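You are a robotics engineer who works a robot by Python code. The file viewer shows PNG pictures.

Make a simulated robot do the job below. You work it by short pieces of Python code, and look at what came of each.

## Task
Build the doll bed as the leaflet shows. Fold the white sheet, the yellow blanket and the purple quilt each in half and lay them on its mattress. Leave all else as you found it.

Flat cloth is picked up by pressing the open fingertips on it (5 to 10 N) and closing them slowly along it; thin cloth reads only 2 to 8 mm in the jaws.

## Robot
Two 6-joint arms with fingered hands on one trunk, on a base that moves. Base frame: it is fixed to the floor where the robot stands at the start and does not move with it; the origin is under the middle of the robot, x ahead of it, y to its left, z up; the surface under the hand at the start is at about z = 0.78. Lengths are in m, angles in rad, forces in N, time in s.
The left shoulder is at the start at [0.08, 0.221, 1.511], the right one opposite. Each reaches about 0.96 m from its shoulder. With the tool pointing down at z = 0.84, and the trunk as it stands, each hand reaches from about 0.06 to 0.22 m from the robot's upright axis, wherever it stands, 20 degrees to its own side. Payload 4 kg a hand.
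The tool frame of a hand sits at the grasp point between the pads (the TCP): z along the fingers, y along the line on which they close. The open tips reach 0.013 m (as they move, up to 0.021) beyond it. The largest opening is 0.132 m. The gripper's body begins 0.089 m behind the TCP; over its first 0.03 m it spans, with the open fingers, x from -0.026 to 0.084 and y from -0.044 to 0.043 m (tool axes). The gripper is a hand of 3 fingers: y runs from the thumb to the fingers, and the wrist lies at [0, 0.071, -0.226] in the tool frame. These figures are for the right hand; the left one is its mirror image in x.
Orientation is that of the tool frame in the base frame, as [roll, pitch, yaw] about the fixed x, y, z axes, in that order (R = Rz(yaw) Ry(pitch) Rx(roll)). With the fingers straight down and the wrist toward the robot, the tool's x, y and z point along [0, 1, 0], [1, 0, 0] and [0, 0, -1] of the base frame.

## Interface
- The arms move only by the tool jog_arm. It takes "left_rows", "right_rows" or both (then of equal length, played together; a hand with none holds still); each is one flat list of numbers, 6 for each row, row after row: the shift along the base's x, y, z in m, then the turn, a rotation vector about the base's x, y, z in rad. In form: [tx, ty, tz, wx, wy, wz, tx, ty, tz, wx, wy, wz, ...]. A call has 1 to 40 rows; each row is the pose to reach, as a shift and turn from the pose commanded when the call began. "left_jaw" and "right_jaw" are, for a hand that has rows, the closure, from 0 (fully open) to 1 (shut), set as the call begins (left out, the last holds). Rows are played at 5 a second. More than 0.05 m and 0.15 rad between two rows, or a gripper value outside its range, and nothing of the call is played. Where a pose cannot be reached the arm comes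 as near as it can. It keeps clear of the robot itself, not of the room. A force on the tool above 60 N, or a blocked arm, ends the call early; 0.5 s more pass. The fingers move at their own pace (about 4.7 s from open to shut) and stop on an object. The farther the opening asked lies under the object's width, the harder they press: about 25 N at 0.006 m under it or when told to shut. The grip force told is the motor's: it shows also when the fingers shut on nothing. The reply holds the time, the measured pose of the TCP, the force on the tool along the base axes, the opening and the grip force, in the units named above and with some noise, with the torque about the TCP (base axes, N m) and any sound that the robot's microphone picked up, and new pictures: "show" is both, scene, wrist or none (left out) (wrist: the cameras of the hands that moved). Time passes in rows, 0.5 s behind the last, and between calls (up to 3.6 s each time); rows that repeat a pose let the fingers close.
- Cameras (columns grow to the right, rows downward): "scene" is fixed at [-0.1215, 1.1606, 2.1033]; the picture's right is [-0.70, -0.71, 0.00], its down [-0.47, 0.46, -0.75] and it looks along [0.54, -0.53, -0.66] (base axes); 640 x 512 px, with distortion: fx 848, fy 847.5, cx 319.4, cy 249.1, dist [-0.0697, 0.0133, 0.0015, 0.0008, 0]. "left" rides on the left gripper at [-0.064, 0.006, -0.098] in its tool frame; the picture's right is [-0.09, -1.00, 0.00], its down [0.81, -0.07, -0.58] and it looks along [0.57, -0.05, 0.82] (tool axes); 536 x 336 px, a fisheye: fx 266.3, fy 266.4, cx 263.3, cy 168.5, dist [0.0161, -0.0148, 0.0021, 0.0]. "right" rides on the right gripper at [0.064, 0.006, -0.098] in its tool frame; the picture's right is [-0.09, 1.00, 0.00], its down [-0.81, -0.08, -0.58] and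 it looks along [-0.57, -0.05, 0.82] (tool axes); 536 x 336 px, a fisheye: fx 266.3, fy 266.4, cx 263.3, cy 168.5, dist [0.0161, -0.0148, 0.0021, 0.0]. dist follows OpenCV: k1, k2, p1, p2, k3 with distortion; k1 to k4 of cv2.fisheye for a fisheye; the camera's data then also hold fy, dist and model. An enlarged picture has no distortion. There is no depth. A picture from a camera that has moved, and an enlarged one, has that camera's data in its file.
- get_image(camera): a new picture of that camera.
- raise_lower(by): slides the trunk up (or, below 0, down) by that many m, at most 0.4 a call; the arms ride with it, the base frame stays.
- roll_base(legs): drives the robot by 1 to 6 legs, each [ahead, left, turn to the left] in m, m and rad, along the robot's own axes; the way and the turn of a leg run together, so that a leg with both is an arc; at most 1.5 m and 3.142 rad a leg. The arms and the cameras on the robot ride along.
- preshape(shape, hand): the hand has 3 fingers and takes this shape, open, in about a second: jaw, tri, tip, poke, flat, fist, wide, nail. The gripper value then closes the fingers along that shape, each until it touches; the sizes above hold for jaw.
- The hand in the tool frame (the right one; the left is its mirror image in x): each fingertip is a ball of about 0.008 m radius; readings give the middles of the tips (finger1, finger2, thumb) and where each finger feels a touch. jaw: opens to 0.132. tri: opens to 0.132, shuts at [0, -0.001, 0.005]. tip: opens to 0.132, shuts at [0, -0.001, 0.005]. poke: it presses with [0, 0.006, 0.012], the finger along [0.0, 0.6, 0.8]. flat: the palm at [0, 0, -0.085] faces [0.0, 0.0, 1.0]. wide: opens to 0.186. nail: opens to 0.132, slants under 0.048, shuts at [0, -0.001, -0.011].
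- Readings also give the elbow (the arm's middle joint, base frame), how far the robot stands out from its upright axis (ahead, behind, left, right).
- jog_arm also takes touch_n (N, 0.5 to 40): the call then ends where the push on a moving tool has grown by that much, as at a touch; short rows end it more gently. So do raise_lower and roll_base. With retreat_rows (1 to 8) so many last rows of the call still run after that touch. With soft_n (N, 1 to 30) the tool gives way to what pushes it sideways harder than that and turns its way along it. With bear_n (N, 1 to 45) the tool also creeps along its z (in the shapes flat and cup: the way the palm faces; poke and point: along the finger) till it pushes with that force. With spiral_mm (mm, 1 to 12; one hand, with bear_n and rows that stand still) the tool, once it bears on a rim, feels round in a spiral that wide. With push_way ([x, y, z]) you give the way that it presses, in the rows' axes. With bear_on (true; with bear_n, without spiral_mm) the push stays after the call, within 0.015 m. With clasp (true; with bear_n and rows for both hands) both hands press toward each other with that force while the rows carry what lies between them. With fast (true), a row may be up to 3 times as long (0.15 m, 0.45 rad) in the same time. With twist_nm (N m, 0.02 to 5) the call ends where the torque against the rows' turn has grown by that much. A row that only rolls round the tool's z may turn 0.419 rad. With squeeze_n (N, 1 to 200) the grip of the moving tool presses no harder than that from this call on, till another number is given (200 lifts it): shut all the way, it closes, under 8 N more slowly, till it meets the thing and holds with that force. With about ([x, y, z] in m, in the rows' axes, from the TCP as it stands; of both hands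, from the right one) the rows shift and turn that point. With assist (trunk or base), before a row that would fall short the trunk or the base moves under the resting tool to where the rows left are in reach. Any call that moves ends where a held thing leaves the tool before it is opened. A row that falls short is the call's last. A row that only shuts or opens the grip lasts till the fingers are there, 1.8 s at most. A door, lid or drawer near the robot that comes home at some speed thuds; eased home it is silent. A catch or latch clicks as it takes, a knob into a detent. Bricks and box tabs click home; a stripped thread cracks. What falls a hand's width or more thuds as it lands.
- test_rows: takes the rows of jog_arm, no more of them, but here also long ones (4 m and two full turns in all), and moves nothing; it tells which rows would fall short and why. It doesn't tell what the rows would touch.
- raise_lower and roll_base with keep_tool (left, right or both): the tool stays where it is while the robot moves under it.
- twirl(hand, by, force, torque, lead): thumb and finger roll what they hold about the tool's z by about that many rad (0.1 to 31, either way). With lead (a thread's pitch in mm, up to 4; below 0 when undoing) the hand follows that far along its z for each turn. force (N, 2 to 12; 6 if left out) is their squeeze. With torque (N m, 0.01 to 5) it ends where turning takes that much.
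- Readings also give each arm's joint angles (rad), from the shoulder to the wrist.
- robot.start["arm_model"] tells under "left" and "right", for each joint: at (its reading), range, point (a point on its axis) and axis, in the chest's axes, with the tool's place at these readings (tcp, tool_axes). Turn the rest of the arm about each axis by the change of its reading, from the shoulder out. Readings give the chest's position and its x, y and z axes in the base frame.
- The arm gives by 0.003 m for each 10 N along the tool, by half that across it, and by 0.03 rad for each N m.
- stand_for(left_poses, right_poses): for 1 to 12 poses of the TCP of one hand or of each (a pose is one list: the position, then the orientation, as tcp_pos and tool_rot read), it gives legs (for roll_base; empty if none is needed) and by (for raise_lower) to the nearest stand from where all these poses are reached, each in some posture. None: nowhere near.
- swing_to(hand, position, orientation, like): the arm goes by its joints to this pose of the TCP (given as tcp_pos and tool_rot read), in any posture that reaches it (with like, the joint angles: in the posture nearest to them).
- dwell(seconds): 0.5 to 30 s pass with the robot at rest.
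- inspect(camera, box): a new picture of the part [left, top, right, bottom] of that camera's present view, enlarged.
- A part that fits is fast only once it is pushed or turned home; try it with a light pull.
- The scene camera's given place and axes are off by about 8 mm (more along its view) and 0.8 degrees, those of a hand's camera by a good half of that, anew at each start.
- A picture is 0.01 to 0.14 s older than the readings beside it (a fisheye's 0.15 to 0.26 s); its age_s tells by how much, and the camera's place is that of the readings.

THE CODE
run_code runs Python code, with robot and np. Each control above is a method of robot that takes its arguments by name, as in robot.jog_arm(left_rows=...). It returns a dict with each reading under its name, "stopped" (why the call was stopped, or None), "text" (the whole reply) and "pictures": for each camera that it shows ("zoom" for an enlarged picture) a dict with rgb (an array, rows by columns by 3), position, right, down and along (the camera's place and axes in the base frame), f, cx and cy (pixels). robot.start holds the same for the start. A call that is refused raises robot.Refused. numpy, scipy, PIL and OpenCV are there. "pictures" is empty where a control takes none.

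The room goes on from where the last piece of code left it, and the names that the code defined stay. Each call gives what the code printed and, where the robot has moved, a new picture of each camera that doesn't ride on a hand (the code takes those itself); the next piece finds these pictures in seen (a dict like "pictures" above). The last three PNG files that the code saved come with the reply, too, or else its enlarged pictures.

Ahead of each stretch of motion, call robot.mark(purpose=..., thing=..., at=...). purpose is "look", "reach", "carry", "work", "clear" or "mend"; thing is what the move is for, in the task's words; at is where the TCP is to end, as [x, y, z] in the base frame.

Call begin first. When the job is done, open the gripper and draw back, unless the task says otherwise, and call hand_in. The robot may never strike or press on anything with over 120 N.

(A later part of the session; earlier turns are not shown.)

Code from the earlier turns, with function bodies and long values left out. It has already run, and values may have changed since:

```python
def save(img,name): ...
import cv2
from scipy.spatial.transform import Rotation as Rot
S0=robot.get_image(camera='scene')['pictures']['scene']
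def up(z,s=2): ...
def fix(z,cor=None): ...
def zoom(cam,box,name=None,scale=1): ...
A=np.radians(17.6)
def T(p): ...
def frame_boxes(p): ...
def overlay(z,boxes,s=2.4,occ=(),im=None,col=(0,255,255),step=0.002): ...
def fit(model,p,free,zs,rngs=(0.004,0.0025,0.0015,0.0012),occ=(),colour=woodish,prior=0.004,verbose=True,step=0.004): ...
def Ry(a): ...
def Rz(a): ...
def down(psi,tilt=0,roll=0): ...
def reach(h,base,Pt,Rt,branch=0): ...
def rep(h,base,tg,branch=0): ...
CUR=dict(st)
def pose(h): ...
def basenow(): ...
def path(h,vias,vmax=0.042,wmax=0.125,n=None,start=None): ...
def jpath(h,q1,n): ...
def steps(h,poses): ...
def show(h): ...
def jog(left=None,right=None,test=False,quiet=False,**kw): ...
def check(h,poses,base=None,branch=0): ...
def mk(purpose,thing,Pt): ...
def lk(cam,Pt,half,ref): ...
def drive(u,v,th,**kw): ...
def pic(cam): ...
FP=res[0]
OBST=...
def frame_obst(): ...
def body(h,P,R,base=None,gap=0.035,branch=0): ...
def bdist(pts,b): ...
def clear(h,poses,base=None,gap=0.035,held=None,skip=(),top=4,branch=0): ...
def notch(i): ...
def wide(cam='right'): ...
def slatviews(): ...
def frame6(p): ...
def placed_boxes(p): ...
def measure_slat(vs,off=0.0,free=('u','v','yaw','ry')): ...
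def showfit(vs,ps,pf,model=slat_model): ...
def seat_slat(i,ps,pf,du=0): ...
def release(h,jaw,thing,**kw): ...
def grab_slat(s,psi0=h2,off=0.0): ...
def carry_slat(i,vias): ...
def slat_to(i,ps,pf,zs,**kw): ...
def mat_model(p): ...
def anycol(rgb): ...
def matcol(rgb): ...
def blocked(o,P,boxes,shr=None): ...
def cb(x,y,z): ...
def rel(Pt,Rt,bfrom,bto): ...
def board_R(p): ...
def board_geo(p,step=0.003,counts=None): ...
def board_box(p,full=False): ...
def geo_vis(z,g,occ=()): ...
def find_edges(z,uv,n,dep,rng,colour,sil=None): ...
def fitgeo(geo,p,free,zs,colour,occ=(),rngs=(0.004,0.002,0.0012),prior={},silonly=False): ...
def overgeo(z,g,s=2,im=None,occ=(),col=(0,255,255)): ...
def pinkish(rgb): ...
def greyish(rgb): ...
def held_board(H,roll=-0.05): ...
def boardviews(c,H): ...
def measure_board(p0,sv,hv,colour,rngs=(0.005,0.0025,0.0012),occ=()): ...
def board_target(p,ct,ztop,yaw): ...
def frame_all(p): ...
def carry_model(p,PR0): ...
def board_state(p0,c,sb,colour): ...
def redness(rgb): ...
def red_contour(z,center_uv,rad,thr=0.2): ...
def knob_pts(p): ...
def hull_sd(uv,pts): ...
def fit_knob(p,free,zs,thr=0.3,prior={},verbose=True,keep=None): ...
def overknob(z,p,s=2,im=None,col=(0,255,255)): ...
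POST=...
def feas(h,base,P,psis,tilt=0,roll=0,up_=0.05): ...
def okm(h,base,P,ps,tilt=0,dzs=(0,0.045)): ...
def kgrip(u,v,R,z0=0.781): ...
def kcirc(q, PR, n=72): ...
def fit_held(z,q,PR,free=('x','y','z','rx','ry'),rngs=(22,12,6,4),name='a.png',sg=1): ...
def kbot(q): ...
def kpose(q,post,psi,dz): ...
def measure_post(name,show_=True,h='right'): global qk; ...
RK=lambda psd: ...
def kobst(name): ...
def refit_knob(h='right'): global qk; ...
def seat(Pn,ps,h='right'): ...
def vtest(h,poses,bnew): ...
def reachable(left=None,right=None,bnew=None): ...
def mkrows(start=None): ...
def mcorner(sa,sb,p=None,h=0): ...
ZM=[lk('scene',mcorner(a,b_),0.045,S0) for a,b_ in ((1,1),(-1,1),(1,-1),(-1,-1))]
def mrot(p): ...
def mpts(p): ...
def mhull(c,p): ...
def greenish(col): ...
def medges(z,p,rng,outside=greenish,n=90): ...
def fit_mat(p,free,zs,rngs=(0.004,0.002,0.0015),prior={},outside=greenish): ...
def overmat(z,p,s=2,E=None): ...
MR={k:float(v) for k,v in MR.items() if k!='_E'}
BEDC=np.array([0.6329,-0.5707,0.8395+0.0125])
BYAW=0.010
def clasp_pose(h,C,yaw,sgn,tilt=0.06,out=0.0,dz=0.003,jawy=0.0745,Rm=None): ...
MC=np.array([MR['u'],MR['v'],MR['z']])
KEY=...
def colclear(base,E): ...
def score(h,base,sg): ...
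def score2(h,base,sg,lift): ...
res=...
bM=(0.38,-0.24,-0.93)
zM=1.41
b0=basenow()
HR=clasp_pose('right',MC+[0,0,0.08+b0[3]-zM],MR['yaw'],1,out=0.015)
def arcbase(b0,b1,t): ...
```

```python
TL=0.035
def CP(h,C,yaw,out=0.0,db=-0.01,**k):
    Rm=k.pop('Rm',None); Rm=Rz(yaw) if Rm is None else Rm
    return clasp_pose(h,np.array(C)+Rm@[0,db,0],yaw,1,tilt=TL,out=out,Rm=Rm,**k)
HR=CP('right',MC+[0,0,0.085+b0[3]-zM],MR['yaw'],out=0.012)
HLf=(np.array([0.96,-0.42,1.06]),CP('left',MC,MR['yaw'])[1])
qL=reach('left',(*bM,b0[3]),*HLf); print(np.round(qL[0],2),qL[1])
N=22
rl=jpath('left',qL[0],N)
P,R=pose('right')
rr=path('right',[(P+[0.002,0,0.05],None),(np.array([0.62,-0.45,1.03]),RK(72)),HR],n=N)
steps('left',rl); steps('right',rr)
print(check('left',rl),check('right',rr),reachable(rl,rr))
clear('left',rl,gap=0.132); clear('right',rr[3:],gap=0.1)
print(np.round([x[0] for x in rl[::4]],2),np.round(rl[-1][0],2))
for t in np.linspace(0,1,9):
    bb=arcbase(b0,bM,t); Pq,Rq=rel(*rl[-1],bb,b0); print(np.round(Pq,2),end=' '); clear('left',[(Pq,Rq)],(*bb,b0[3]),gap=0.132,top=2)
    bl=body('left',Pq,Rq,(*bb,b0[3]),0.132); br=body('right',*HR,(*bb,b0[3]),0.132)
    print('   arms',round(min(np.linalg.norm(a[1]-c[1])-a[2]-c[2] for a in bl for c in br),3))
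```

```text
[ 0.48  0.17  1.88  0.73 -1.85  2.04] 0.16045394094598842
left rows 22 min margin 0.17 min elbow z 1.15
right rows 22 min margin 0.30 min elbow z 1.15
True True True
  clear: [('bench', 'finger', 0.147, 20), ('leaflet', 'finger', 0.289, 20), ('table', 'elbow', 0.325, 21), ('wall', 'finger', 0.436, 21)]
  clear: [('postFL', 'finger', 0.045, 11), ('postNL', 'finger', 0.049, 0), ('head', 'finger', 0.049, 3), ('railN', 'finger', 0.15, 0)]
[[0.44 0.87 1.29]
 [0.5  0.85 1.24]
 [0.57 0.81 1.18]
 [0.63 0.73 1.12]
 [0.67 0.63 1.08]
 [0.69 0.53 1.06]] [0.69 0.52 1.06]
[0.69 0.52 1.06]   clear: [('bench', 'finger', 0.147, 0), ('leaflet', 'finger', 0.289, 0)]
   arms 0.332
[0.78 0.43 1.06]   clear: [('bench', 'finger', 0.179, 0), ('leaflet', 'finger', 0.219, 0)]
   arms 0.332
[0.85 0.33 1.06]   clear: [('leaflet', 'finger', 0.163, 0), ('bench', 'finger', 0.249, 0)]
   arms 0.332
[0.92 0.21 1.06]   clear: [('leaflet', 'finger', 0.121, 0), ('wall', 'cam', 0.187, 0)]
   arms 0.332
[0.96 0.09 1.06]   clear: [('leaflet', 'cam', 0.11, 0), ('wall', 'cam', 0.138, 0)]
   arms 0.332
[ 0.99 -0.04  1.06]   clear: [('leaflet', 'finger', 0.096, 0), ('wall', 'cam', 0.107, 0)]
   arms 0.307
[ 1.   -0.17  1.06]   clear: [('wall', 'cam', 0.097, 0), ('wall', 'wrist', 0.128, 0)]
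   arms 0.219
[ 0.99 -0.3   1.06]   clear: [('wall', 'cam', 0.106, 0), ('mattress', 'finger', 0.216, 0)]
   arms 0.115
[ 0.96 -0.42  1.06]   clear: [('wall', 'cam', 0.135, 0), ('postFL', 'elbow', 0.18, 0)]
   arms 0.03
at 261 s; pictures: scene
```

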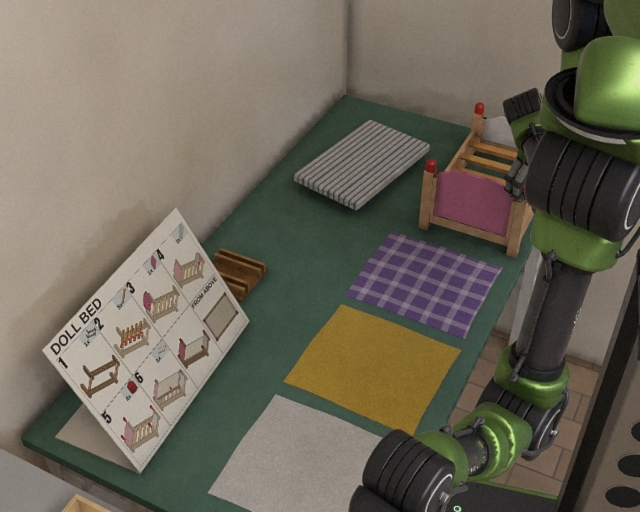

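```python
def armgap(L,Rr,base,gap=0.132):
    bl=body('left',*L,base,gap); br=body('right',*Rr,base,gap)
    if bl is None or br is None: return -1
    a=np.array([x[1] for x in bl]); c=np.array([x[1] for x in br]); ra=np.array([x[2] for x in bl]); rc=np.array([x[2] for x in br])
    return float((np.linalg.norm(a[:,None]-c[None],axis=2)-ra[:,None]-rc[None]).min())
def KK(lift): return [(MC,MR['yaw'],0),(MC+[0,0,0.05],MR['yaw'],0),(np.array([0.80,-0.57,0.962]),-0.05,lift),(BEDC+[0,-0.01,0.11],BYAW,lift),(BEDC+[0,0,0.005],BYAW,lift)]
def score3(base,sr,lift=0.11):
    m=9;cc=9;g=9
    for C,y,l in KK(lift):
        b=(*base[:3],base[3]+l); L=CP('left',C,y); Rr=clasp_pose('right',C+Rz(y)@[0,-0.01,0],y,sr,tilt=TL)
        for h,pp in (('left',L),('right',Rr)):
            r=reach(h,b,*pp)
            if r is None or r[1]<0.1: return None
            m=min(m,r[1]); cc=min(cc,colclear(b,r[2]))
        if cc<0.12: return None
    for C,y,l in KK(lift):
        b=(*base[:3],base[3]+l); g=min(g,armgap(CP('left',C,y),clasp_pose('right',C+Rz(y)@[0,-0.01,0],y,sr,tilt=TL),b))
    return m,cc,g
print(score3((*bM,zM),1))
for sr in (1,-1):
  res=[]
  for u in (0.34,0.38,0.41):
    for v in np.arange(-0.44,-0.1,0.04):
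      for th in np.arange(-1.25,-0.45,0.1):
        for zc in (1.32,1.36,1.40,1.44,1.47):
          s=score3((u,v,th,zc),sr)
          if s: res.append((min(s[0]/0.25,s[2]/0.07),np.round((u,v,th,zc),2).tolist(),np.round(s,3).tolist()))
  res.sort(key=lambda a:-a[0]); print('sr',sr)
  for uu in (0.34,0.38,0.41):
    for x in [r for r in res if r[1][0]==uu][:3]: print(x[1:])
```

```text
(np.float64(0.3313131310720928), np.float64(0.19537590600815552), -0.009624991135361603)
sr 1
([0.34, -0.16, -0.95, 1.32], [0.138, 0.191, 0.005])
([0.34, -0.2, -0.85, 1.32], [0.203, 0.185, -0.002])
([0.34, -0.2, -0.95, 1.32], [0.295, 0.189, -0.007])
([0.38, -0.12, -0.95, 1.32], [0.21, 0.185, 0.024])
([0.38, -0.12, -1.05, 1.36], [0.215, 0.194, 0.02])
([0.38, -0.12, -1.05, 1.32], [0.207, 0.194, 0.02])
([0.41, -0.12, -0.85, 1.32], [0.164, 0.163, 0.035])
([0.41, -0.12, -0.95, 1.32], [0.153, 0.176, 0.032])
([0.41, -0.12, -0.95, 1.36], [0.181, 0.175, 0.031])
sr -1
([0.34, -0.4, -0.75, 1.44], [0.287, 0.173, 0.073])
([0.34, -0.44, -0.65, 1.44], [0.245, 0.171, 0.067])
([0.34, -0.44, -0.55, 1.4], [0.31, 0.182, 0.062])
([0.38, -0.4, -0.55, 1.44], [0.296, 0.188, 0.086])
([0.38, -0.4, -0.65, 1.47], [0.284, 0.179, 0.088])
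([0.38, -0.4, -0.75, 1.47], [0.357, 0.167, 0.078])
([0.41, -0.4, -0.55, 1.47], [0.356, 0.186, 0.093])
([0.41, -0.4, -0.65, 1.47], [0.393, 0.179, 0.084])
([0.41, -0.4, -0.55, 1.44], [0.334, 0.185, 0.082])
at 261 s; pictures: none, as the robot has not moved
```

```python
print(robot.start['stands out'],CUR['stands out'])
zb=zoom('scene',[380,300,640,512]); save(up(zb,2),'a.png')
zl=pic('left'); save(up(zl,2),'b.png')
save(up(S0,2),'c.png')
```

```text
[0.81, 0.29, 0.29, 0.3] [0.35, 0.29, 0.78, 0.56]
at 261 s; pictures: a.png, b.png, c.png
```

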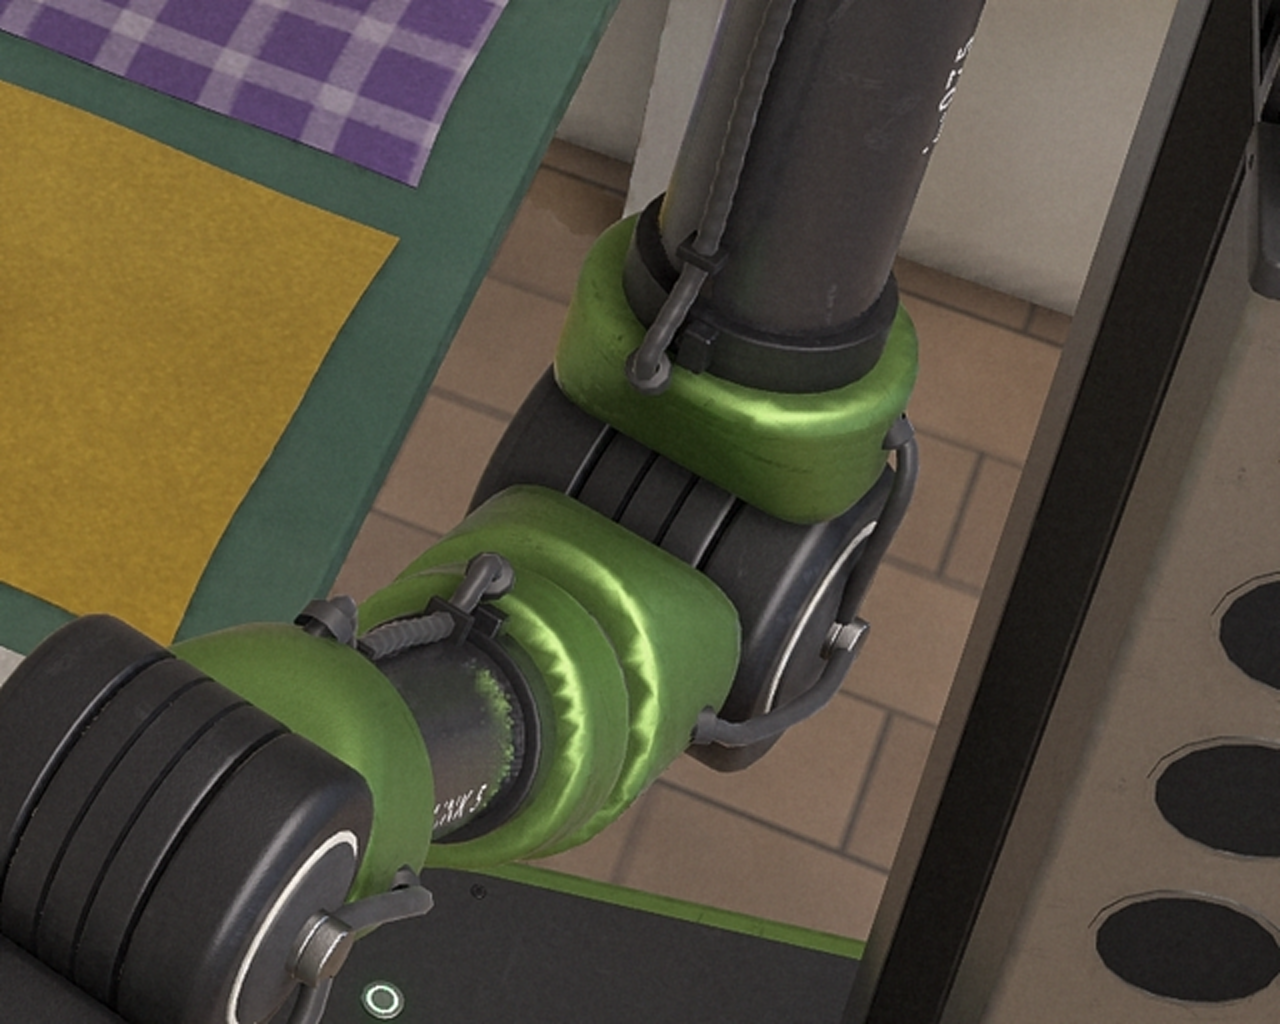

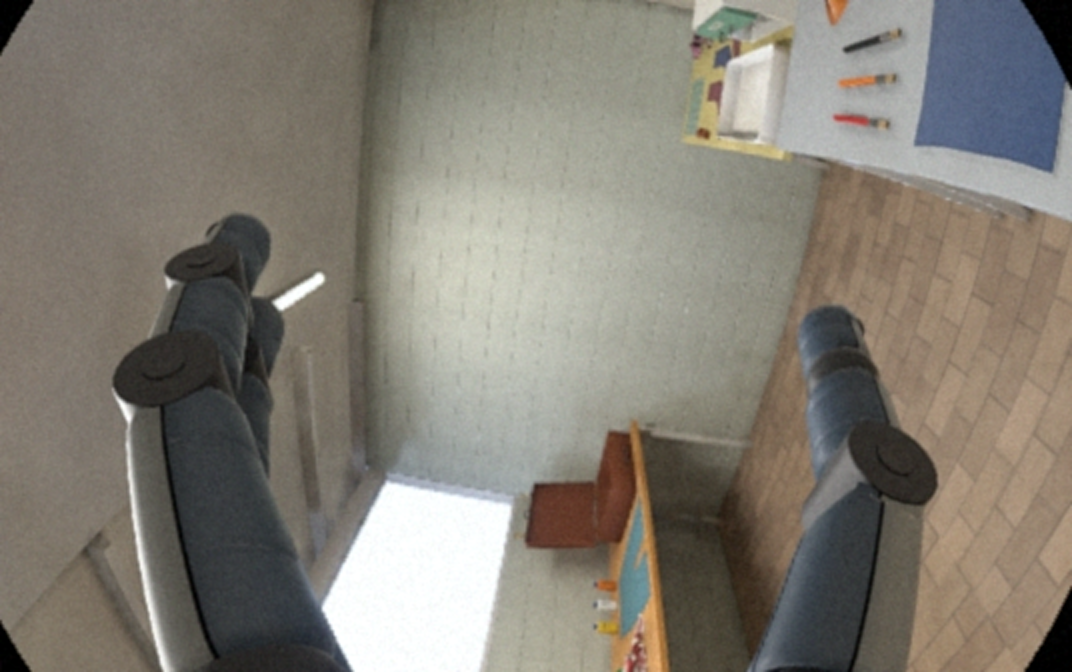

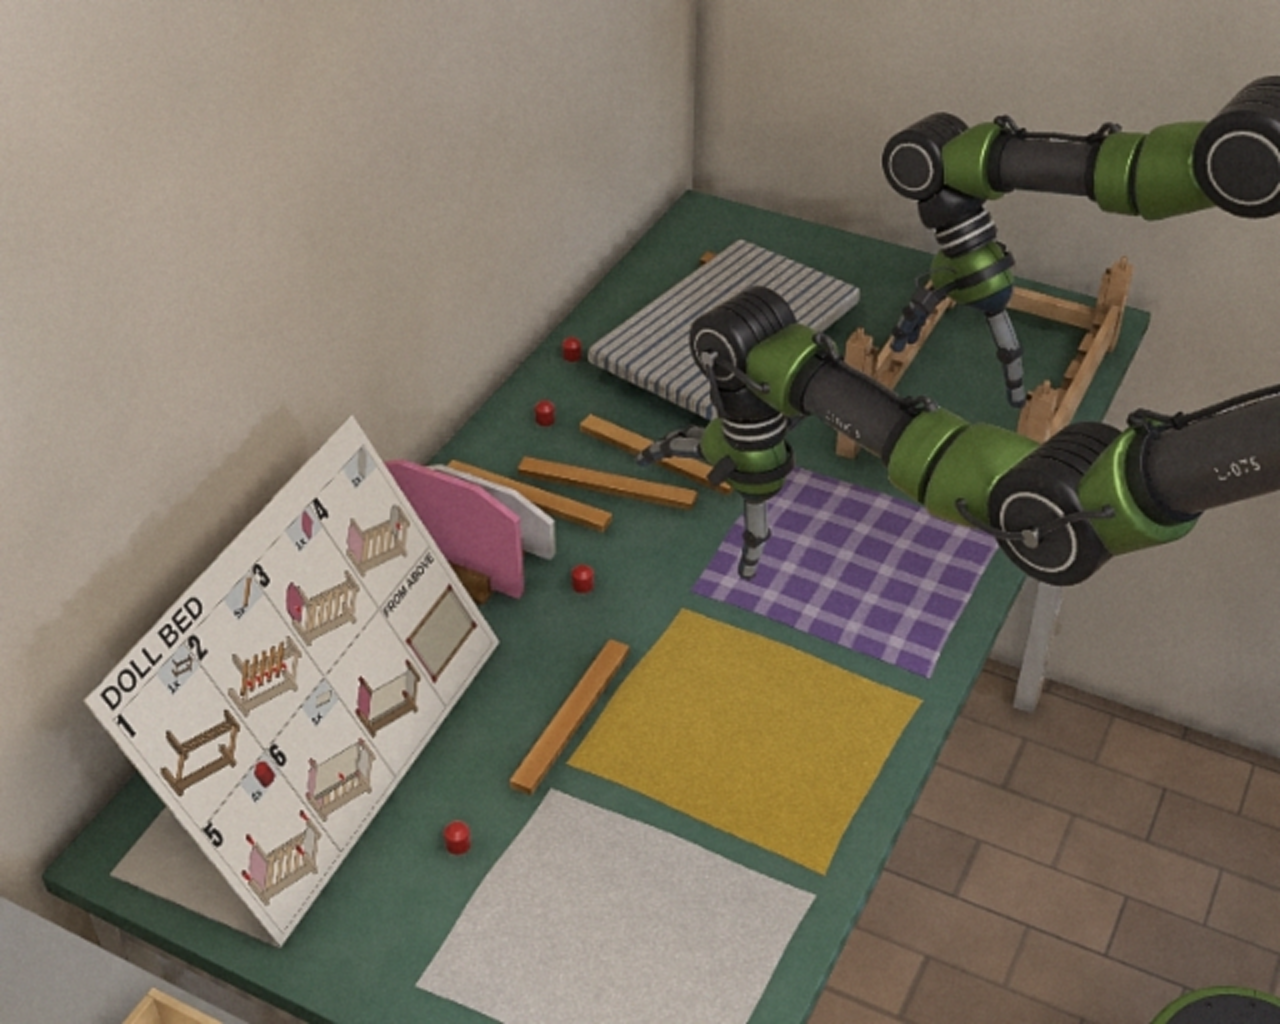

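```python
def s0pt(px,h):
    c=fix(S0); K=np.array([[c['f'],0,c['cx']],[0,c['fy'],c['cy']],[0,0,1]]); p=(np.array(px,float)+0.5)/2-0.5
    x=cv2.undistortPoints(p.reshape(1,1,2),K,np.array(c['dist'],float)).ravel(); d=x[0]*np.array(c['right'])+x[1]*np.array(c['down'])+np.array(c['along'])
    return T(c['position']+d*(h-c['position'][2])/d[2])
print('leg',[np.round(s0pt(p,0),3) for p in ((1014,708),(1031,712),(1040,700))],'skirting',np.round(s0pt((1150,715),0),3))
for h in (0.2,0.25,0.3,0.35):
    o=[]
    for bb,pts in (((0.2716,0.0256,0.488),[(1080,952),(930,952),(880,965),(850,990),(835,1022)]),((0,0,-A),[(1280,992),(1230,987),(1180,997),(1150,1022)])):
        o.append([np.round((Rz(-bb[2])@(s0pt(p,h)-[bb[0],bb[1],0]))[:2],3).tolist() for p in pts])
    print(h,*o,sep='\n   ')
```

```text
leg [array([ 0.553, -0.811,  0.   ]), array([ 0.525, -0.816,  0.   ]), array([ 0.52 , -0.848,  0.   ])] skirting [ 0.348 -0.899  0.   ]
0.2
   [[-0.098, -0.266], [0.099, -0.27], [0.166, -0.251], [0.209, -0.214], [0.232, -0.168]]
   [[0.153, -0.28], [0.204, -0.241], [0.242, -0.183], [0.25, -0.125]]
0.25
   [[-0.082, -0.233], [0.109, -0.236], [0.174, -0.218], [0.216, -0.182], [0.239, -0.137]]
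   [[0.146, -0.242], [0.195, -0.205], [0.233, -0.148], [0.24, -0.091]]
0.3
   [[-0.067, -0.2], [0.119, -0.203], [0.183, -0.185], [0.223, -0.15], [0.245, -0.106]]
   [[0.139, -0.205], [0.187, -0.168], [0.223, -0.113], [0.23, -0.058]]
0.35
   [[-0.051, -0.166], [0.129, -0.169], [0.191, -0.152], [0.23, -0.118], [0.252, -0.076]]
   [[0.132, -0.167], [0.178, -0.131], [0.214, -0.077], [0.221, -0.024]]
at 261 s; pictures: none, as the robot has not moved
```

```python
def CP(h,C,yaw,out=0.0,db=-0.01,**k):
    Rm=k.pop('Rm',None); Rm=Rz(yaw) if Rm is None else Rm
    return clasp_pose(h,np.array(C)+Rm@[0,db,0],yaw,1 if h=='left' else -1,tilt=TL,out=out,Rm=Rm,**k)
for bM,zM in (((0.38,-0.39,-0.70),1.455),((0.38,-0.40,-0.62),1.445)):
  print(bM,zM)
  for C,y,l in KK(0.11):
    b=(*bM,zM+l); L=CP('left',C,y); Rr=CP('right',C,y)
    rl_,rr_=reach('left',b,*L),reach('right',b,*Rr)
    print(np.round(C,2),'L %.2f'%rl_[1],np.round(rl_[0],2),'col %.2f'%colclear(b,rl_[2]),'R %.2f'%rr_[1],np.round(rr_[0],2),'col %.2f'%colclear(b,rr_[2]),'gap %.3f'%armgap(L,Rr,b))
    clear('left',[L],b,gap=0.132,top=3,skip=('mattress','railF')); clear('right',[Rr],b,gap=0.132,top=3,skip=('mattress','railN'))
```

```text
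(0.38, -0.39, -0.7) 1.455
[ 0.97 -0.52  0.82] L 0.43 [ 0.32  0.56  0.79  0.72 -1.36  1.54] col 0.41 R 0.64 [-0.77  0.43  1.01  0.69 -1.22  1.73] col 0.27 gap 0.097
  clear: [('wall', 'cam', 0.018, 0), ('wall', 'wrist', 0.029, 0), ('wall', 'fore', 0.038, 0)]
  clear: [('railF', 'finger', 0.059, 0), ('railF', 'palm', 0.092, 0), ('postFL', 'palm', 0.095, 0)]
[ 0.97 -0.52  0.87] L 0.51 [ 0.32  0.52  1.02  0.7  -1.5   1.66] col 0.40 R 0.66 [-0.77  0.41  1.19  0.66 -1.35  1.84] col 0.26 gap 0.081
  clear: [('wall', 'cam', 0.018, 0), ('wall', 'wrist', 0.029, 0), ('wall', 'fore', 0.038, 0)]
  clear: [('railF', 'finger', 0.06, 0), ('postFL', 'palm', 0.097, 0), ('postFL', 'finger', 0.109, 0)]
[ 0.8  -0.57  0.96] L 0.64 [ 0.09  0.11  1.56  0.64 -1.37  2.03] col 0.26 R 0.40 [-0.61 -0.03  1.73  0.7  -1.61  1.66] col 0.20 gap 0.105
  clear: [('postFR', 'finger', 0.16, 0), ('head', 'elbow', 0.169, 0), ('postFL', 'fore', 0.173, 0)]
  clear: [('postFL', 'finger', 0.094, 0), ('postFR', 'finger', 0.095, 0), ('head', 'finger', 0.097, 0)]
[ 0.63 -0.58  0.96] L 0.61 [-0.25 -0.21  1.9   0.49 -1.17  2.39] col 0.18 R 0.31 [-0.46 -0.46  2.09  0.7  -1.7   1.46] col 0.20 gap 0.105
  clear: [('postFR', 'finger', 0.072, 0), ('foot', 'finger', 0.09, 0), ('postFL', 'finger', 0.103, 0)]
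  clear: [('postNR', 'finger', 0.071, 0), ('foot', 'finger', 0.089, 0), ('postNL', 'finger', 0.104, 0)]
[ 0.63 -0.57  0.86] L 0.81 [-0.23 -0.19  1.58  0.59 -0.92  2.19] col 0.18 R 0.56 [-0.5  -0.41  1.74  0.71 -1.44  1.3 ] col 0.20 gap 0.105
  clear: [('postFR', 'finger', 0.075, 0), ('foot', 'finger', 0.084, 0), ('postFL', 'finger', 0.093, 0)]
  clear: [('postNR', 'finger', 0.073, 0), ('foot', 'finger', 0.082, 0), ('postNL', 'finger', 0.094, 0)]
(0.38, -0.4, -0.62) 1.445
[ 0.97 -0.52  0.82] L 0.40 [ 0.23  0.6   0.76  0.72 -1.36  1.54] col 0.42 R 0.76 [-0.73  0.37  1.13  0.67 -1.25  1.8 ] col 0.26 gap 0.097
  clear: [('wall', 'cam', 0.018, 0), ('wall', 'wrist', 0.029, 0), ('wall', 'fore', 0.038, 0)]
  clear: [('railF', 'finger', 0.059, 0), ('railF', 'palm', 0.092, 0), ('postFL', 'palm', 0.095, 0)]
[ 0.97 -0.52  0.87] L 0.51 [ 0.23  0.55  0.99  0.7  -1.5   1.66] col 0.40 R 0.63 [-0.73  0.36  1.3   0.65 -1.37  1.9 ] col 0.26 gap 0.081
  clear: [('wall', 'cam', 0.018, 0), ('wall', 'wrist', 0.029, 0), ('wall', 'fore', 0.038, 0)]
  clear: [('railF', 'finger', 0.06, 0), ('postFL', 'palm', 0.097, 0), ('postFL', 'finger', 0.109, 0)]
[ 0.8  -0.57  0.96] L 0.62 [ 0.01  0.14  1.55  0.64 -1.39  2.04] col 0.26 R 0.40 [-0.57 -0.08  1.81  0.7  -1.61  1.71] col 0.19 gap 0.105
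  clear: [('postFR', 'finger', 0.16, 0), ('head', 'elbow', 0.162, 0), ('postFL', 'elbow', 0.167, 0)]
  clear: [('postFL', 'finger', 0.094, 0), ('postFR', 'finger', 0.095, 0), ('head', 'finger', 0.097, 0)]
[ 0.63 -0.58  0.96] L 0.61 [-0.32 -0.18  1.91  0.49 -1.21  2.39] col 0.18 R 0.34 [-0.44 -0.52  2.15  0.7  -1.67  1.5 ] col 0.20 gap 0.105
  clear: [('postFR', 'finger', 0.072, 0), ('foot', 'finger', 0.09, 0), ('postFL', 'finger', 0.103, 0)]
  clear: [('postNR', 'finger', 0.071, 0), ('foot', 'finger', 0.089, 0), ('postNL', 'finger', 0.104, 0)]
[ 0.63 -0.57  0.86] L 0.80 [-0.3  -0.17  1.59  0.58 -0.95  2.2 ] col 0.18 R 0.60 [-0.49 -0.47  1.81  0.71 -1.41  1.35] col 0.20 gap 0.105
  clear: [('postFR', 'finger', 0.075, 0), ('foot', 'finger', 0.084, 0), ('postFL', 'finger', 0.093, 0)]
  clear: [('postNR', 'finger', 0.073, 0), ('foot', 'finger', 0.082, 0), ('postNL', 'finger', 0.094, 0)]
at 261 s; pictures: none, as the robot has not moved
```

```python
res=[]
for u in (0.38,0.40):
    for v in (-0.38,-0.40,-0.42):
      for th in (-0.55,-0.65,-0.75,-0.85):
        for zc in (1.48,1.50,1.525):
          s=score3((u,v,th,zc),-1,0)
          if s: res.append((s[0],(u,v,th,zc),np.round(s,3).tolist()))
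res.sort(key=lambda a:-a[0])
for zc in (1.48,1.50,1.525):
    for x in [r for r in res if r[1][3]==zc][:4]: print(x[1:])
```

```text
((0.38, -0.42, -0.65, 1.48), [0.212, 0.17, 0.082])
((0.4, -0.42, -0.75, 1.48), [0.2, 0.161, 0.071])
((0.38, -0.42, -0.75, 1.48), [0.19, 0.157, 0.073])
((0.4, -0.42, -0.65, 1.48), [0.177, 0.172, 0.081])
((0.4, -0.42, -0.75, 1.5), [0.247, 0.161, 0.078])
((0.38, -0.42, -0.75, 1.5), [0.238, 0.158, 0.078])
((0.4, -0.42, -0.65, 1.5), [0.231, 0.172, 0.086])
((0.4, -0.4, -0.65, 1.5), [0.215, 0.176, 0.095])
((0.4, -0.42, -0.75, 1.525), [0.271, 0.161, 0.084])
((0.4, -0.4, -0.75, 1.525), [0.196, 0.167, 0.093])
at 261 s; pictures: none, as the robot has not moved
```

```python
bM=(0.397,-0.42,-0.74); b0=basenow(); zc=b0[3]
def lean(R,az,al): return Rot.from_rotvec(al*np.array([np.sin(az),-np.cos(az),0])).as_matrix()@R
HR=(np.array([0.835,-0.545,0.985]),lean(down(np.radians(-45)),np.radians(-20),0.55)); print(np.round(HR[1][:,2],2))
HLf=(np.array([1.0,-0.44,1.03]),lean(CP('left',MC,MR['yaw'])[1],np.radians(-20),0.08))
qL=reach('left',(*bM,zc),*HLf); print(np.round(qL[0],2),qL[1])
N=22
rl=jpath('left',qL[0],N)
P,R=pose('right')
rr=path('right',[(P+[0.002,-0.002,0.045],None),(np.array([0.62,-0.48,1.03]),lean(down(np.radians(35)),np.radians(-55),0.35)),HR],n=N)
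steps('left',rl); steps('right',rr)
print(check('left',rl),check('right',rr),reachable(rl,rr))
clear('left',rl,gap=0.132); clear('right',rr[3:],gap=0.1)
for t in np.linspace(0,1,7):
    bb=(*arcbase(b0,bM,t),zc); Pq,Rq=rel(*rl[-1],bb,b0); r=reach('right',bb,*HR)
    print(np.round(bb,2),np.round(Pq,2),'R m %.2f'%r[1],np.round(r[0],2),'col %.2f'%colclear(bb,r[2]),'gap %.3f'%armgap((Pq,Rq),HR,bb)); clear('left',[(Pq,Rq)],bb,gap=0.132,top=2); clear('right',[HR],bb,gap=0.132,top=2)
```

```text
[ 0.49 -0.18 -0.85]
[ 0.6   0.11  1.86  0.76 -1.92  1.71] 0.08830075279588145
left rows 22 min margin 0.09 min elbow z 1.15
right rows 22 min margin -0.05 min elbow z 1.15
right hand would fall short: row 14, 15, 16, 17, 18, 19 (row 14: joint 5 at its end (1 is at the shoulder); short by 0.008 m and 0.052 rad; another posture of the arm reaches the last pose; with assist the robot looks for a place from which the rows are in reach)
left fingertips at the last pose, as now bent (base frame): [[0.396, 0.768, 1.025], [0.383, 0.748, 1.024], [0.514, 0.676, 1.027]]
right fingertips at the last pose, as now bent (base frame): [[0.99, -0.269, 0.996], [0.98, -0.291, 0.991], [0.941, -0.254, 0.968]]
True False False
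  clear: [('bench', 'finger', 0.115, 21), ('leaflet', 'finger', 0.316, 20), ('table', 'elbow', 0.326, 21), ('wall', 'cam', 0.474, 21)]
  clear: [('head', 'finger', 0.041, 1), ('postNL', 'finger', 0.046, 0), ('postFL', 'finger', 0.072, 5), ('railF', 'finger', 0.102, 17)]
[0.28 0.07 0.21 1.52] [0.65 0.55 1.03] R m 0.11 [ 1.08  0.49  1.18  0.2  -1.89 -0.11] col 0.40 gap 0.332
  clear: [('bench', 'finger', 0.115, 0), ('leaflet', 'finger', 0.316, 0)]
  clear: [('postFL', 'finger', 0.081, 0), ('railF', 'finger', 0.092, 0)]
[ 0.33 -0.    0.05  1.52] [0.77 0.41 1.03] R m 0.02 [ 0.83  0.27  1.52  0.23 -1.99  0.  ] col 0.33 gap 0.332
  clear: [('bench', 'finger', 0.162, 0), ('leaflet', 'finger', 0.223, 0)]
  clear: [('postFL', 'finger', 0.081, 0), ('railF', 'finger', 0.092, 0)]
[ 0.37 -0.08 -0.1   1.52] [0.87 0.26 1.03] R m 0.01 [ 0.52  0.1   1.74  0.26 -2.    0.17] col 0.27 gap 0.332
  clear: [('leaflet', 'finger', 0.15, 0), ('wall', 'cam', 0.24, 0)]
  clear: [('postFL', 'finger', 0.081, 0), ('railF', 'finger', 0.092, 0)]
[ 0.4  -0.16 -0.26  1.52] [0.94 0.1  1.03] R m 0.04 [ 0.16  0.01  1.85  0.29 -1.96  0.38] col 0.23 gap 0.332
  clear: [('leaflet', 'cam', 0.105, 0), ('wall', 'cam', 0.162, 0)]
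  clear: [('postFL', 'finger', 0.081, 0), ('railF', 'finger', 0.092, 0)]
[ 0.41 -0.25 -0.42  1.52] [ 0.99 -0.08  1.03] R m 0.11 [-0.24  0.    1.86  0.31 -1.9   0.61] col 0.21 gap 0.332
  clear: [('leaflet', 'finger', 0.103, 0), ('wall', 'cam', 0.112, 0)]
  clear: [('postFL', 'finger', 0.081, 0), ('railF', 'finger', 0.092, 0)]
[ 0.41 -0.33 -0.58  1.52] [ 1.01 -0.26  1.03] R m 0.18 [-0.61  0.08  1.76  0.3  -1.82  0.81] col 0.21 gap 0.195
  clear: [('wall', 'cam', 0.092, 0), ('wall', 'wrist', 0.124, 0)]
  clear: [('postFL', 'finger', 0.081, 0), ('railF', 'finger', 0.092, 0)]
[ 0.4  -0.42 -0.74  1.52] [ 1.   -0.44  1.03] R m 0.27 [-0.93  0.23  1.57  0.29 -1.74  0.95] col 0.21 gap 0.099
  clear: [('wall', 'cam', 0.103, 0), ('postFL', 'elbow', 0.125, 0)]
  clear: [('postFL', 'finger', 0.081, 0), ('railF', 'finger', 0.092, 0)]
at 261 s; pictures: scene
```

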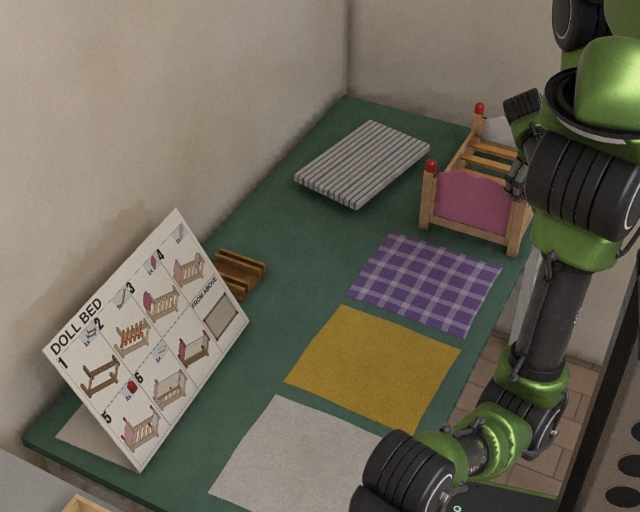

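```python
HR=(np.array([0.865,-0.555,0.975]),lean(down(np.radians(-45)),np.radians(-20),0.75))
HLf=(np.array([1.01,-0.43,1.025]),lean(CP('left',MC,MR['yaw'])[1],np.radians(-20),0.2))
qL=reach('left',(*bM,zc),*HLf); print(np.round(qL[0],2),qL[1])
N=22
rl=jpath('left',qL[0],N)
rr=path('right',[(P+[0.002,-0.002,0.045],None),(np.array([0.63,-0.49,1.03]),lean(down(np.radians(38)),np.radians(-50),0.55)),HR],n=N)
steps('left',rl); steps('right',rr)
print(check('left',rl),check('right',rr),reachable(rl,rr))
clear('left',rl,gap=0.132); clear('right',rr[3:],gap=0.1); clear('right',rr[12:],gap=0.132)
for t in np.linspace(0,1,7):
    bb=(*arcbase(b0,bM,t),zc); Pq,Rq=rel(*rl[-1],bb,b0); r=reach('right',bb,*HR)
    print(np.round(bb,2),np.round(Pq,2),'R m %.2f'%r[1],np.round(r[0],2),'col %.2f'%colclear(bb,r[2]),'gap %.3f'%armgap((Pq,Rq),HR,bb),end=''); clear('left',[(Pq,Rq)],bb,gap=0.132,top=1); clear('right',[HR],bb,gap=0.132,top=2)
```

```text
[ 0.64  0.06  1.9   0.77 -1.84  1.6 ] 0.163066668556072
left rows 22 min margin 0.17 min elbow z 1.15
right rows 22 min margin 0.14 min elbow z 1.15
True True True
  clear: [('bench', 'finger', 0.108, 21), ('leaflet', 'finger', 0.316, 21), ('table', 'palm', 0.326, 21), ('table', 'elbow', 0.328, 19)]
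  clear: [('head', 'finger', 0.04, 1), ('postNL', 'finger', 0.046, 0), ('postFL', 'finger', 0.073, 5), ('postNL', 'cam', 0.091, 4)]
  clear: [('railF', 'finger', 0.085, 6), ('mattress', 'finger', 0.091, 9), ('postFL', 'finger', 0.096, 7), ('postFL', 'cam', 0.102, 2)]
[0.28 0.07 0.21 1.52] [0.64 0.56 1.03] R m 0.34 [ 1.09  0.46  1.16  0.29 -1.67 -0.17] col 0.39 gap 0.332  clear: [('bench', 'finger', 0.108, 0)]
  clear: [('mattress', 'finger', 0.091, 0), ('postFL', 'finger', 0.099, 0)]
[ 0.33 -0.    0.05  1.52] [0.77 0.43 1.03] R m 0.26 [ 0.84  0.23  1.49  0.3  -1.75 -0.06] col 0.32 gap 0.332  clear: [('bench', 'finger', 0.149, 0)]
  clear: [('mattress', 'finger', 0.091, 0), ('postFL', 'finger', 0.099, 0)]
[ 0.37 -0.08 -0.1   1.52] [0.87 0.28 1.03] R m 0.26 [ 0.53  0.06  1.7   0.3  -1.75  0.1 ] col 0.25 gap 0.332  clear: [('leaflet', 'finger', 0.146, 0)]
  clear: [('mattress', 'finger', 0.091, 0), ('postFL', 'finger', 0.099, 0)]
[ 0.4  -0.16 -0.26  1.52] [0.95 0.11 1.03] R m 0.31 [ 0.16 -0.03  1.81  0.29 -1.7   0.3 ] col 0.21 gap 0.332  clear: [('leaflet', 'finger', 0.102, 0)]
  clear: [('mattress', 'finger', 0.091, 0), ('postFL', 'finger', 0.099, 0)]
[ 0.41 -0.25 -0.42  1.52] [ 1.   -0.07  1.03] R m 0.37 [-0.24 -0.04  1.82  0.26 -1.64  0.53] col 0.20 gap 0.332  clear: [('leaflet', 'finger', 0.088, 0)]
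  clear: [('mattress', 'finger', 0.091, 0), ('postFL', 'finger', 0.099, 0)]
[ 0.41 -0.33 -0.58  1.52] [ 1.02 -0.25  1.03] R m 0.43 [-0.62  0.04  1.73  0.22 -1.58  0.74] col 0.21 gap 0.199  clear: [('wall', 'cam', 0.097, 0)]
  clear: [('mattress', 'finger', 0.091, 0), ('postFL', 'finger', 0.099, 0)]
[ 0.4  -0.42 -0.74  1.52] [ 1.01 -0.43  1.03] R m 0.50 [-0.94  0.2   1.53  0.19 -1.51  0.89] col 0.20 gap 0.101  clear: [('wall', 'cam', 0.105, 0)]
  clear: [('mattress', 'finger', 0.091, 0), ('postFL', 'finger', 0.099, 0)]
at 261 s; pictures: scene
```

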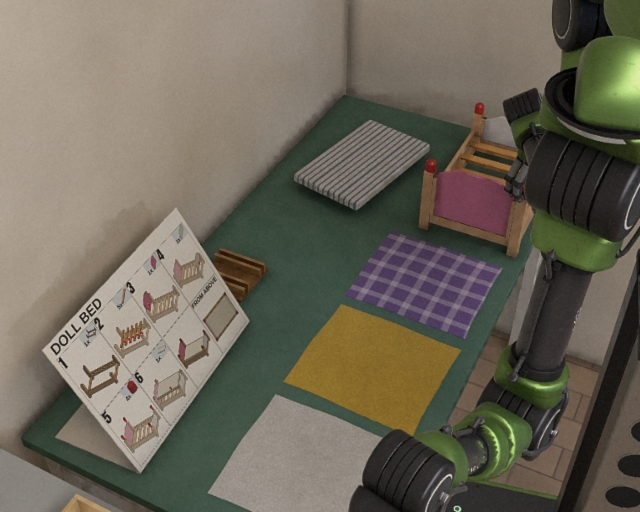

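```python
print(np.round([x[0]-P for x in rr[:6]],3))
mk('reach','mattress',CP('right',MC,MR['yaw'])[0])
jog(left=rl,right=rr,right_jaw=0.0,left_jaw=0.0,squeeze_n=200)
zr1=pic('right'); save(up(zr1,2),'a.png')
```

```text
[[ 0.    -0.     0.01 ]
 [ 0.001 -0.001  0.04 ]
 [ 0.009 -0.009  0.051]
 [ 0.024 -0.025  0.056]
 [ 0.045 -0.046  0.059]
 [ 0.069 -0.067  0.062]]
left joints allow a turn about the tool's z of: [0.175, -1.396] | right joints allow a turn about the tool's z of: [3.142, -2.618]
left t=266.4 P [0.6446 0.5607 1.0253] psi 2.2511 roll/tilt [ 0.0193 -0.162 ] F [-0.6  0.1  0. ] M [-0.01 -0.09  0.03] gap 0.1319 grip 0.1
right t=266.4 P [ 0.8655 -0.5554  0.9749] psi -0.9146 roll/tilt [-0.6587  0.3635] F [-0.3 -1.   1.6] M [0.18 0.08 0.09] gap 0.1319 grip 0.0
at 266 s; pictures: scene, a.png
```

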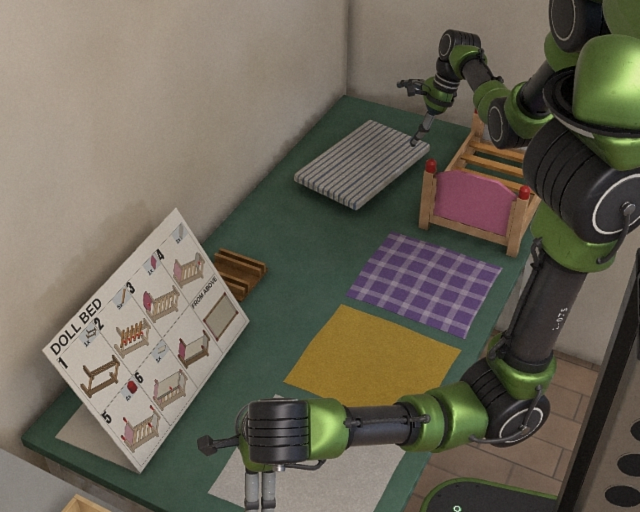

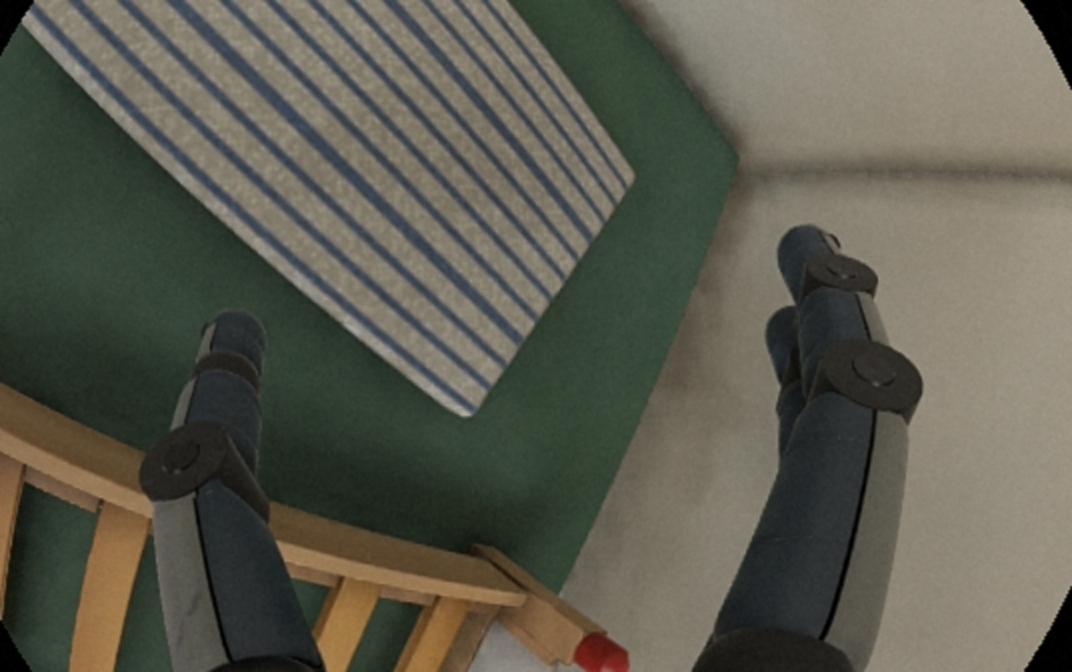

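```python
RND=0.0004
ZB=[lk('scene',POST[n]+[0,0,-0.06],0.09,S0) for n in ('FL','NL')]+[lk('right',POST['FR']+[0,0.02,-0.06],0.07,zr1)]
ZMr=[lk('right',mcorner(-1,-1,MR),0.06,zr1),lk('right',mcorner(1,-1,MR),0.06,zr1),wide('right')]
p=fit(frame_boxes,dict(FP,u=0.6329,v=-0.5707,yaw=0.01),['u','v','yaw'],ZB)
save(np.hstack([cv2.resize(overlay(z,frame_boxes(p),s=1.2),(640,640)) for z in ZB]),'a.png')
m=fit_mat(MR,['u','v','z','yaw'],ZM+ZMr)
drive(*bM,keep_tool='right'); show('left'); show('right')
```

```text
n [232, 267, 215] med 0.6 {'u': 0.6321, 'v': -0.5718, 'yaw': 0.0083}
n [74, 83, 55, 66, 74, 54, 82] med 0.39 {'u': 0.9662, 'v': -0.5183, 'z': 0.8171, 'yaw': -0.1896}
stopped None base [ 0.4143 -0.4055 -0.6962  1.5247] odo [0.5205, -0.2655, -0.389]
left t=277.4 P [ 1.0263 -0.3899  1.0242] psi 1.3407 roll/tilt [ 0.0213 -0.162 ] F [-0.5  0.1 -0.4] M [-0.03 -0.1   0.05] gap 0.1319 grip 0.0
right t=277.4 P [ 0.8868 -0.5256  0.9749] psi -0.8700 roll/tilt [-0.6536  0.3609] F [-1.3 -1.   0.5] M [ 0.07 -0.1   0.14] gap 0.1319 grip 0.1
at 277 s; pictures: scene, a.png
```

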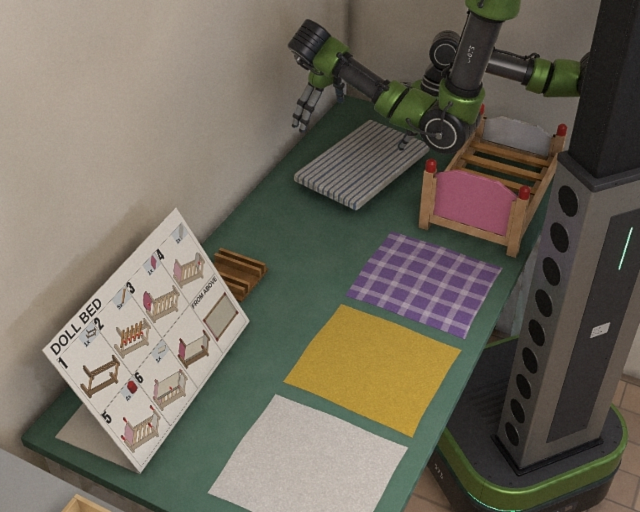

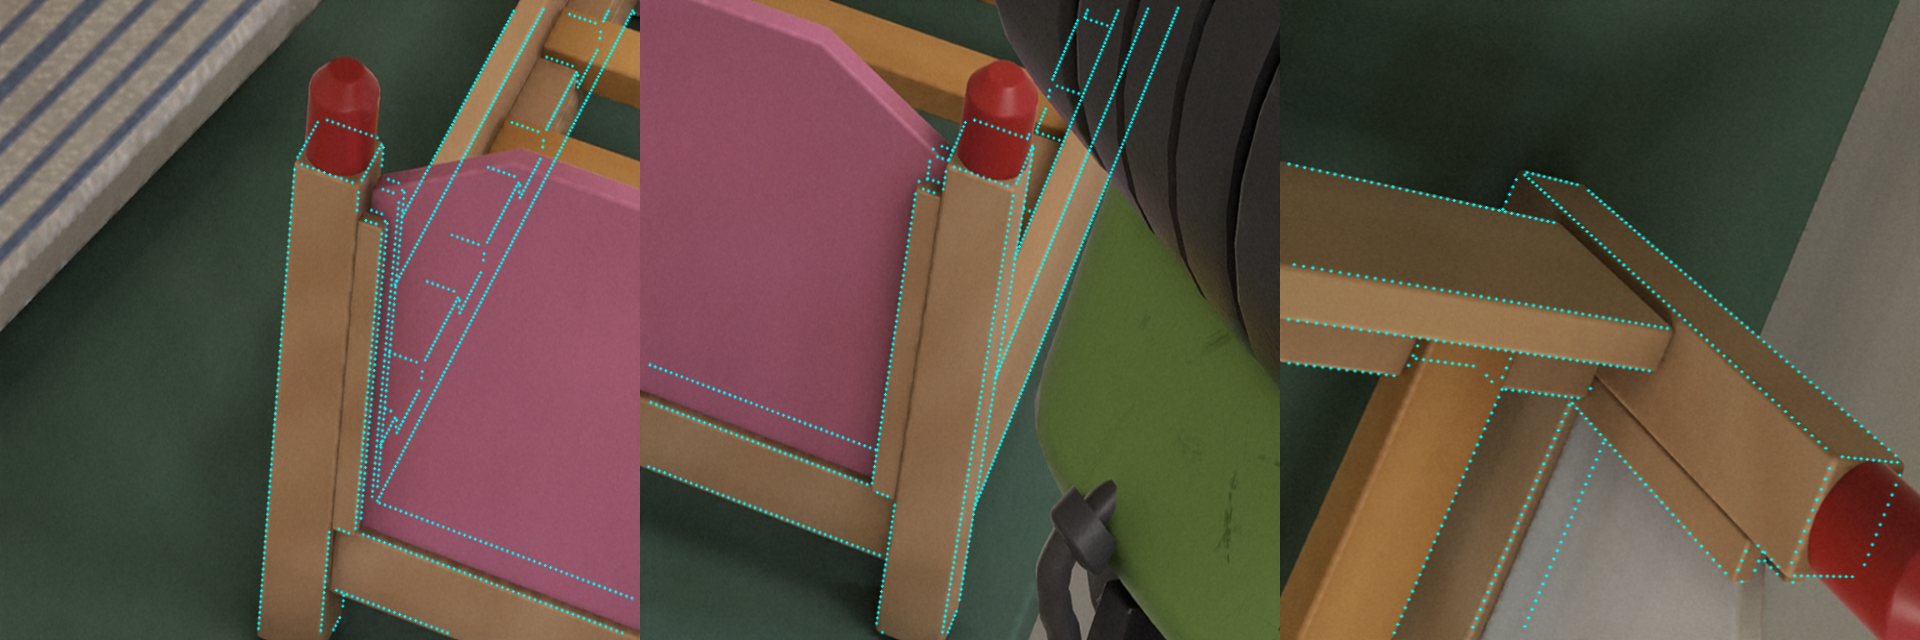

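```python
print(CUR['text'][-700:])
zl=pic('left'); zr=pic('right'); save(np.vstack([up(zl,1.6),up(zr,1.6)]),'a.png')
def trylk(cam,P,half,ref):
    try: return [lk(cam,P,half,ref)]
    except Exception as e: return []
ZL=sum([trylk('left',mcorner(a,b_,MR),0.07,zl) for a,b_ in ((1,-1),(-1,-1),(-1,1),(1,1))],[])
ZR=sum([trylk('right',mcorner(a,b_,MR),0.07,zr) for a,b_ in ((1,-1),(-1,-1),(-1,1),(1,1))],[])
print(len(ZL),len(ZR))
for nm,zs in (('L',ZL),('R',ZR),('S',ZM)):
    print(nm,end=' '); m=fit_mat(dict(MR,z=0.8178),['u','v','yaw'],zs)
m=fit_mat(MR,['u','v','z','yaw'],ZM+ZL+ZR)
save(np.hstack([cv2.resize(overmat(z,m,1.2),(500,500)) for z in (ZL+ZR)[:4]]),'b.png')
print(score3(basenow(),-1,0))
```

```text
2, -0.076, 1.152]
right_tcp_pos: [1.0042, -0.2329, 0.9749]
right_tool_rot: [2.445, -0.293, 1.245]
right_wrist_force: [-0.9, -1.3, 0.5]
right_ft_torque: [0.1, -0.07, 0.14]
right_finger_gap: 0.1319
right_finger_force: 0.1
right_shape: jaw
right_fingertips: [[0.0115, 0.0747, 0.0042], [-0.012, 0.0736, 0.0042], [0.0003, -0.075, 0.004]]
right_joint angles: [-0.935, 0.188, 0.0, 1.553, 0.187, -1.515, 0.883]
right_elbow: [0.602, -0.443, 1.164]
trunk travel left (down, up): [-0.777, 0.063]
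robot x, y, heading: [0.5205, -0.2655, -0.389]
stands out: [0.52, 0.29, 0.52, 0.32]
chest position: [0.5231, -0.2635, 1.5247]
chest axes: [[0.9253, -0.3793, -0.0016], [0.3793, 0.9253, -0.0014], [0.002, 0.0007, 1.0]]
4 3
L n [52, 35, 60, 57] med 0.55 {'u': 0.9674, 'v': -0.517, 'yaw': -0.1895}
R n [60, 73, 79] med 0.30 {'u': 0.9662, 'v': -0.5178, 'yaw': -0.1896}
S n [75, 83, 54, 66] med 0.35 {'u': 0.9657, 'v': -0.5171, 'yaw': -0.1903}
n [74, 82, 54, 66, 42, 36, 59, 55, 60, 73, 80] med 0.70 {'u': 0.9662, 'v': -0.5175, 'z': 0.8175, 'yaw': -0.1897}
(np.float64(0.2612523519913904), np.float64(0.17369213878057646), 0.09461405894603725)
at 277 s; pictures: a.png, b.png
```

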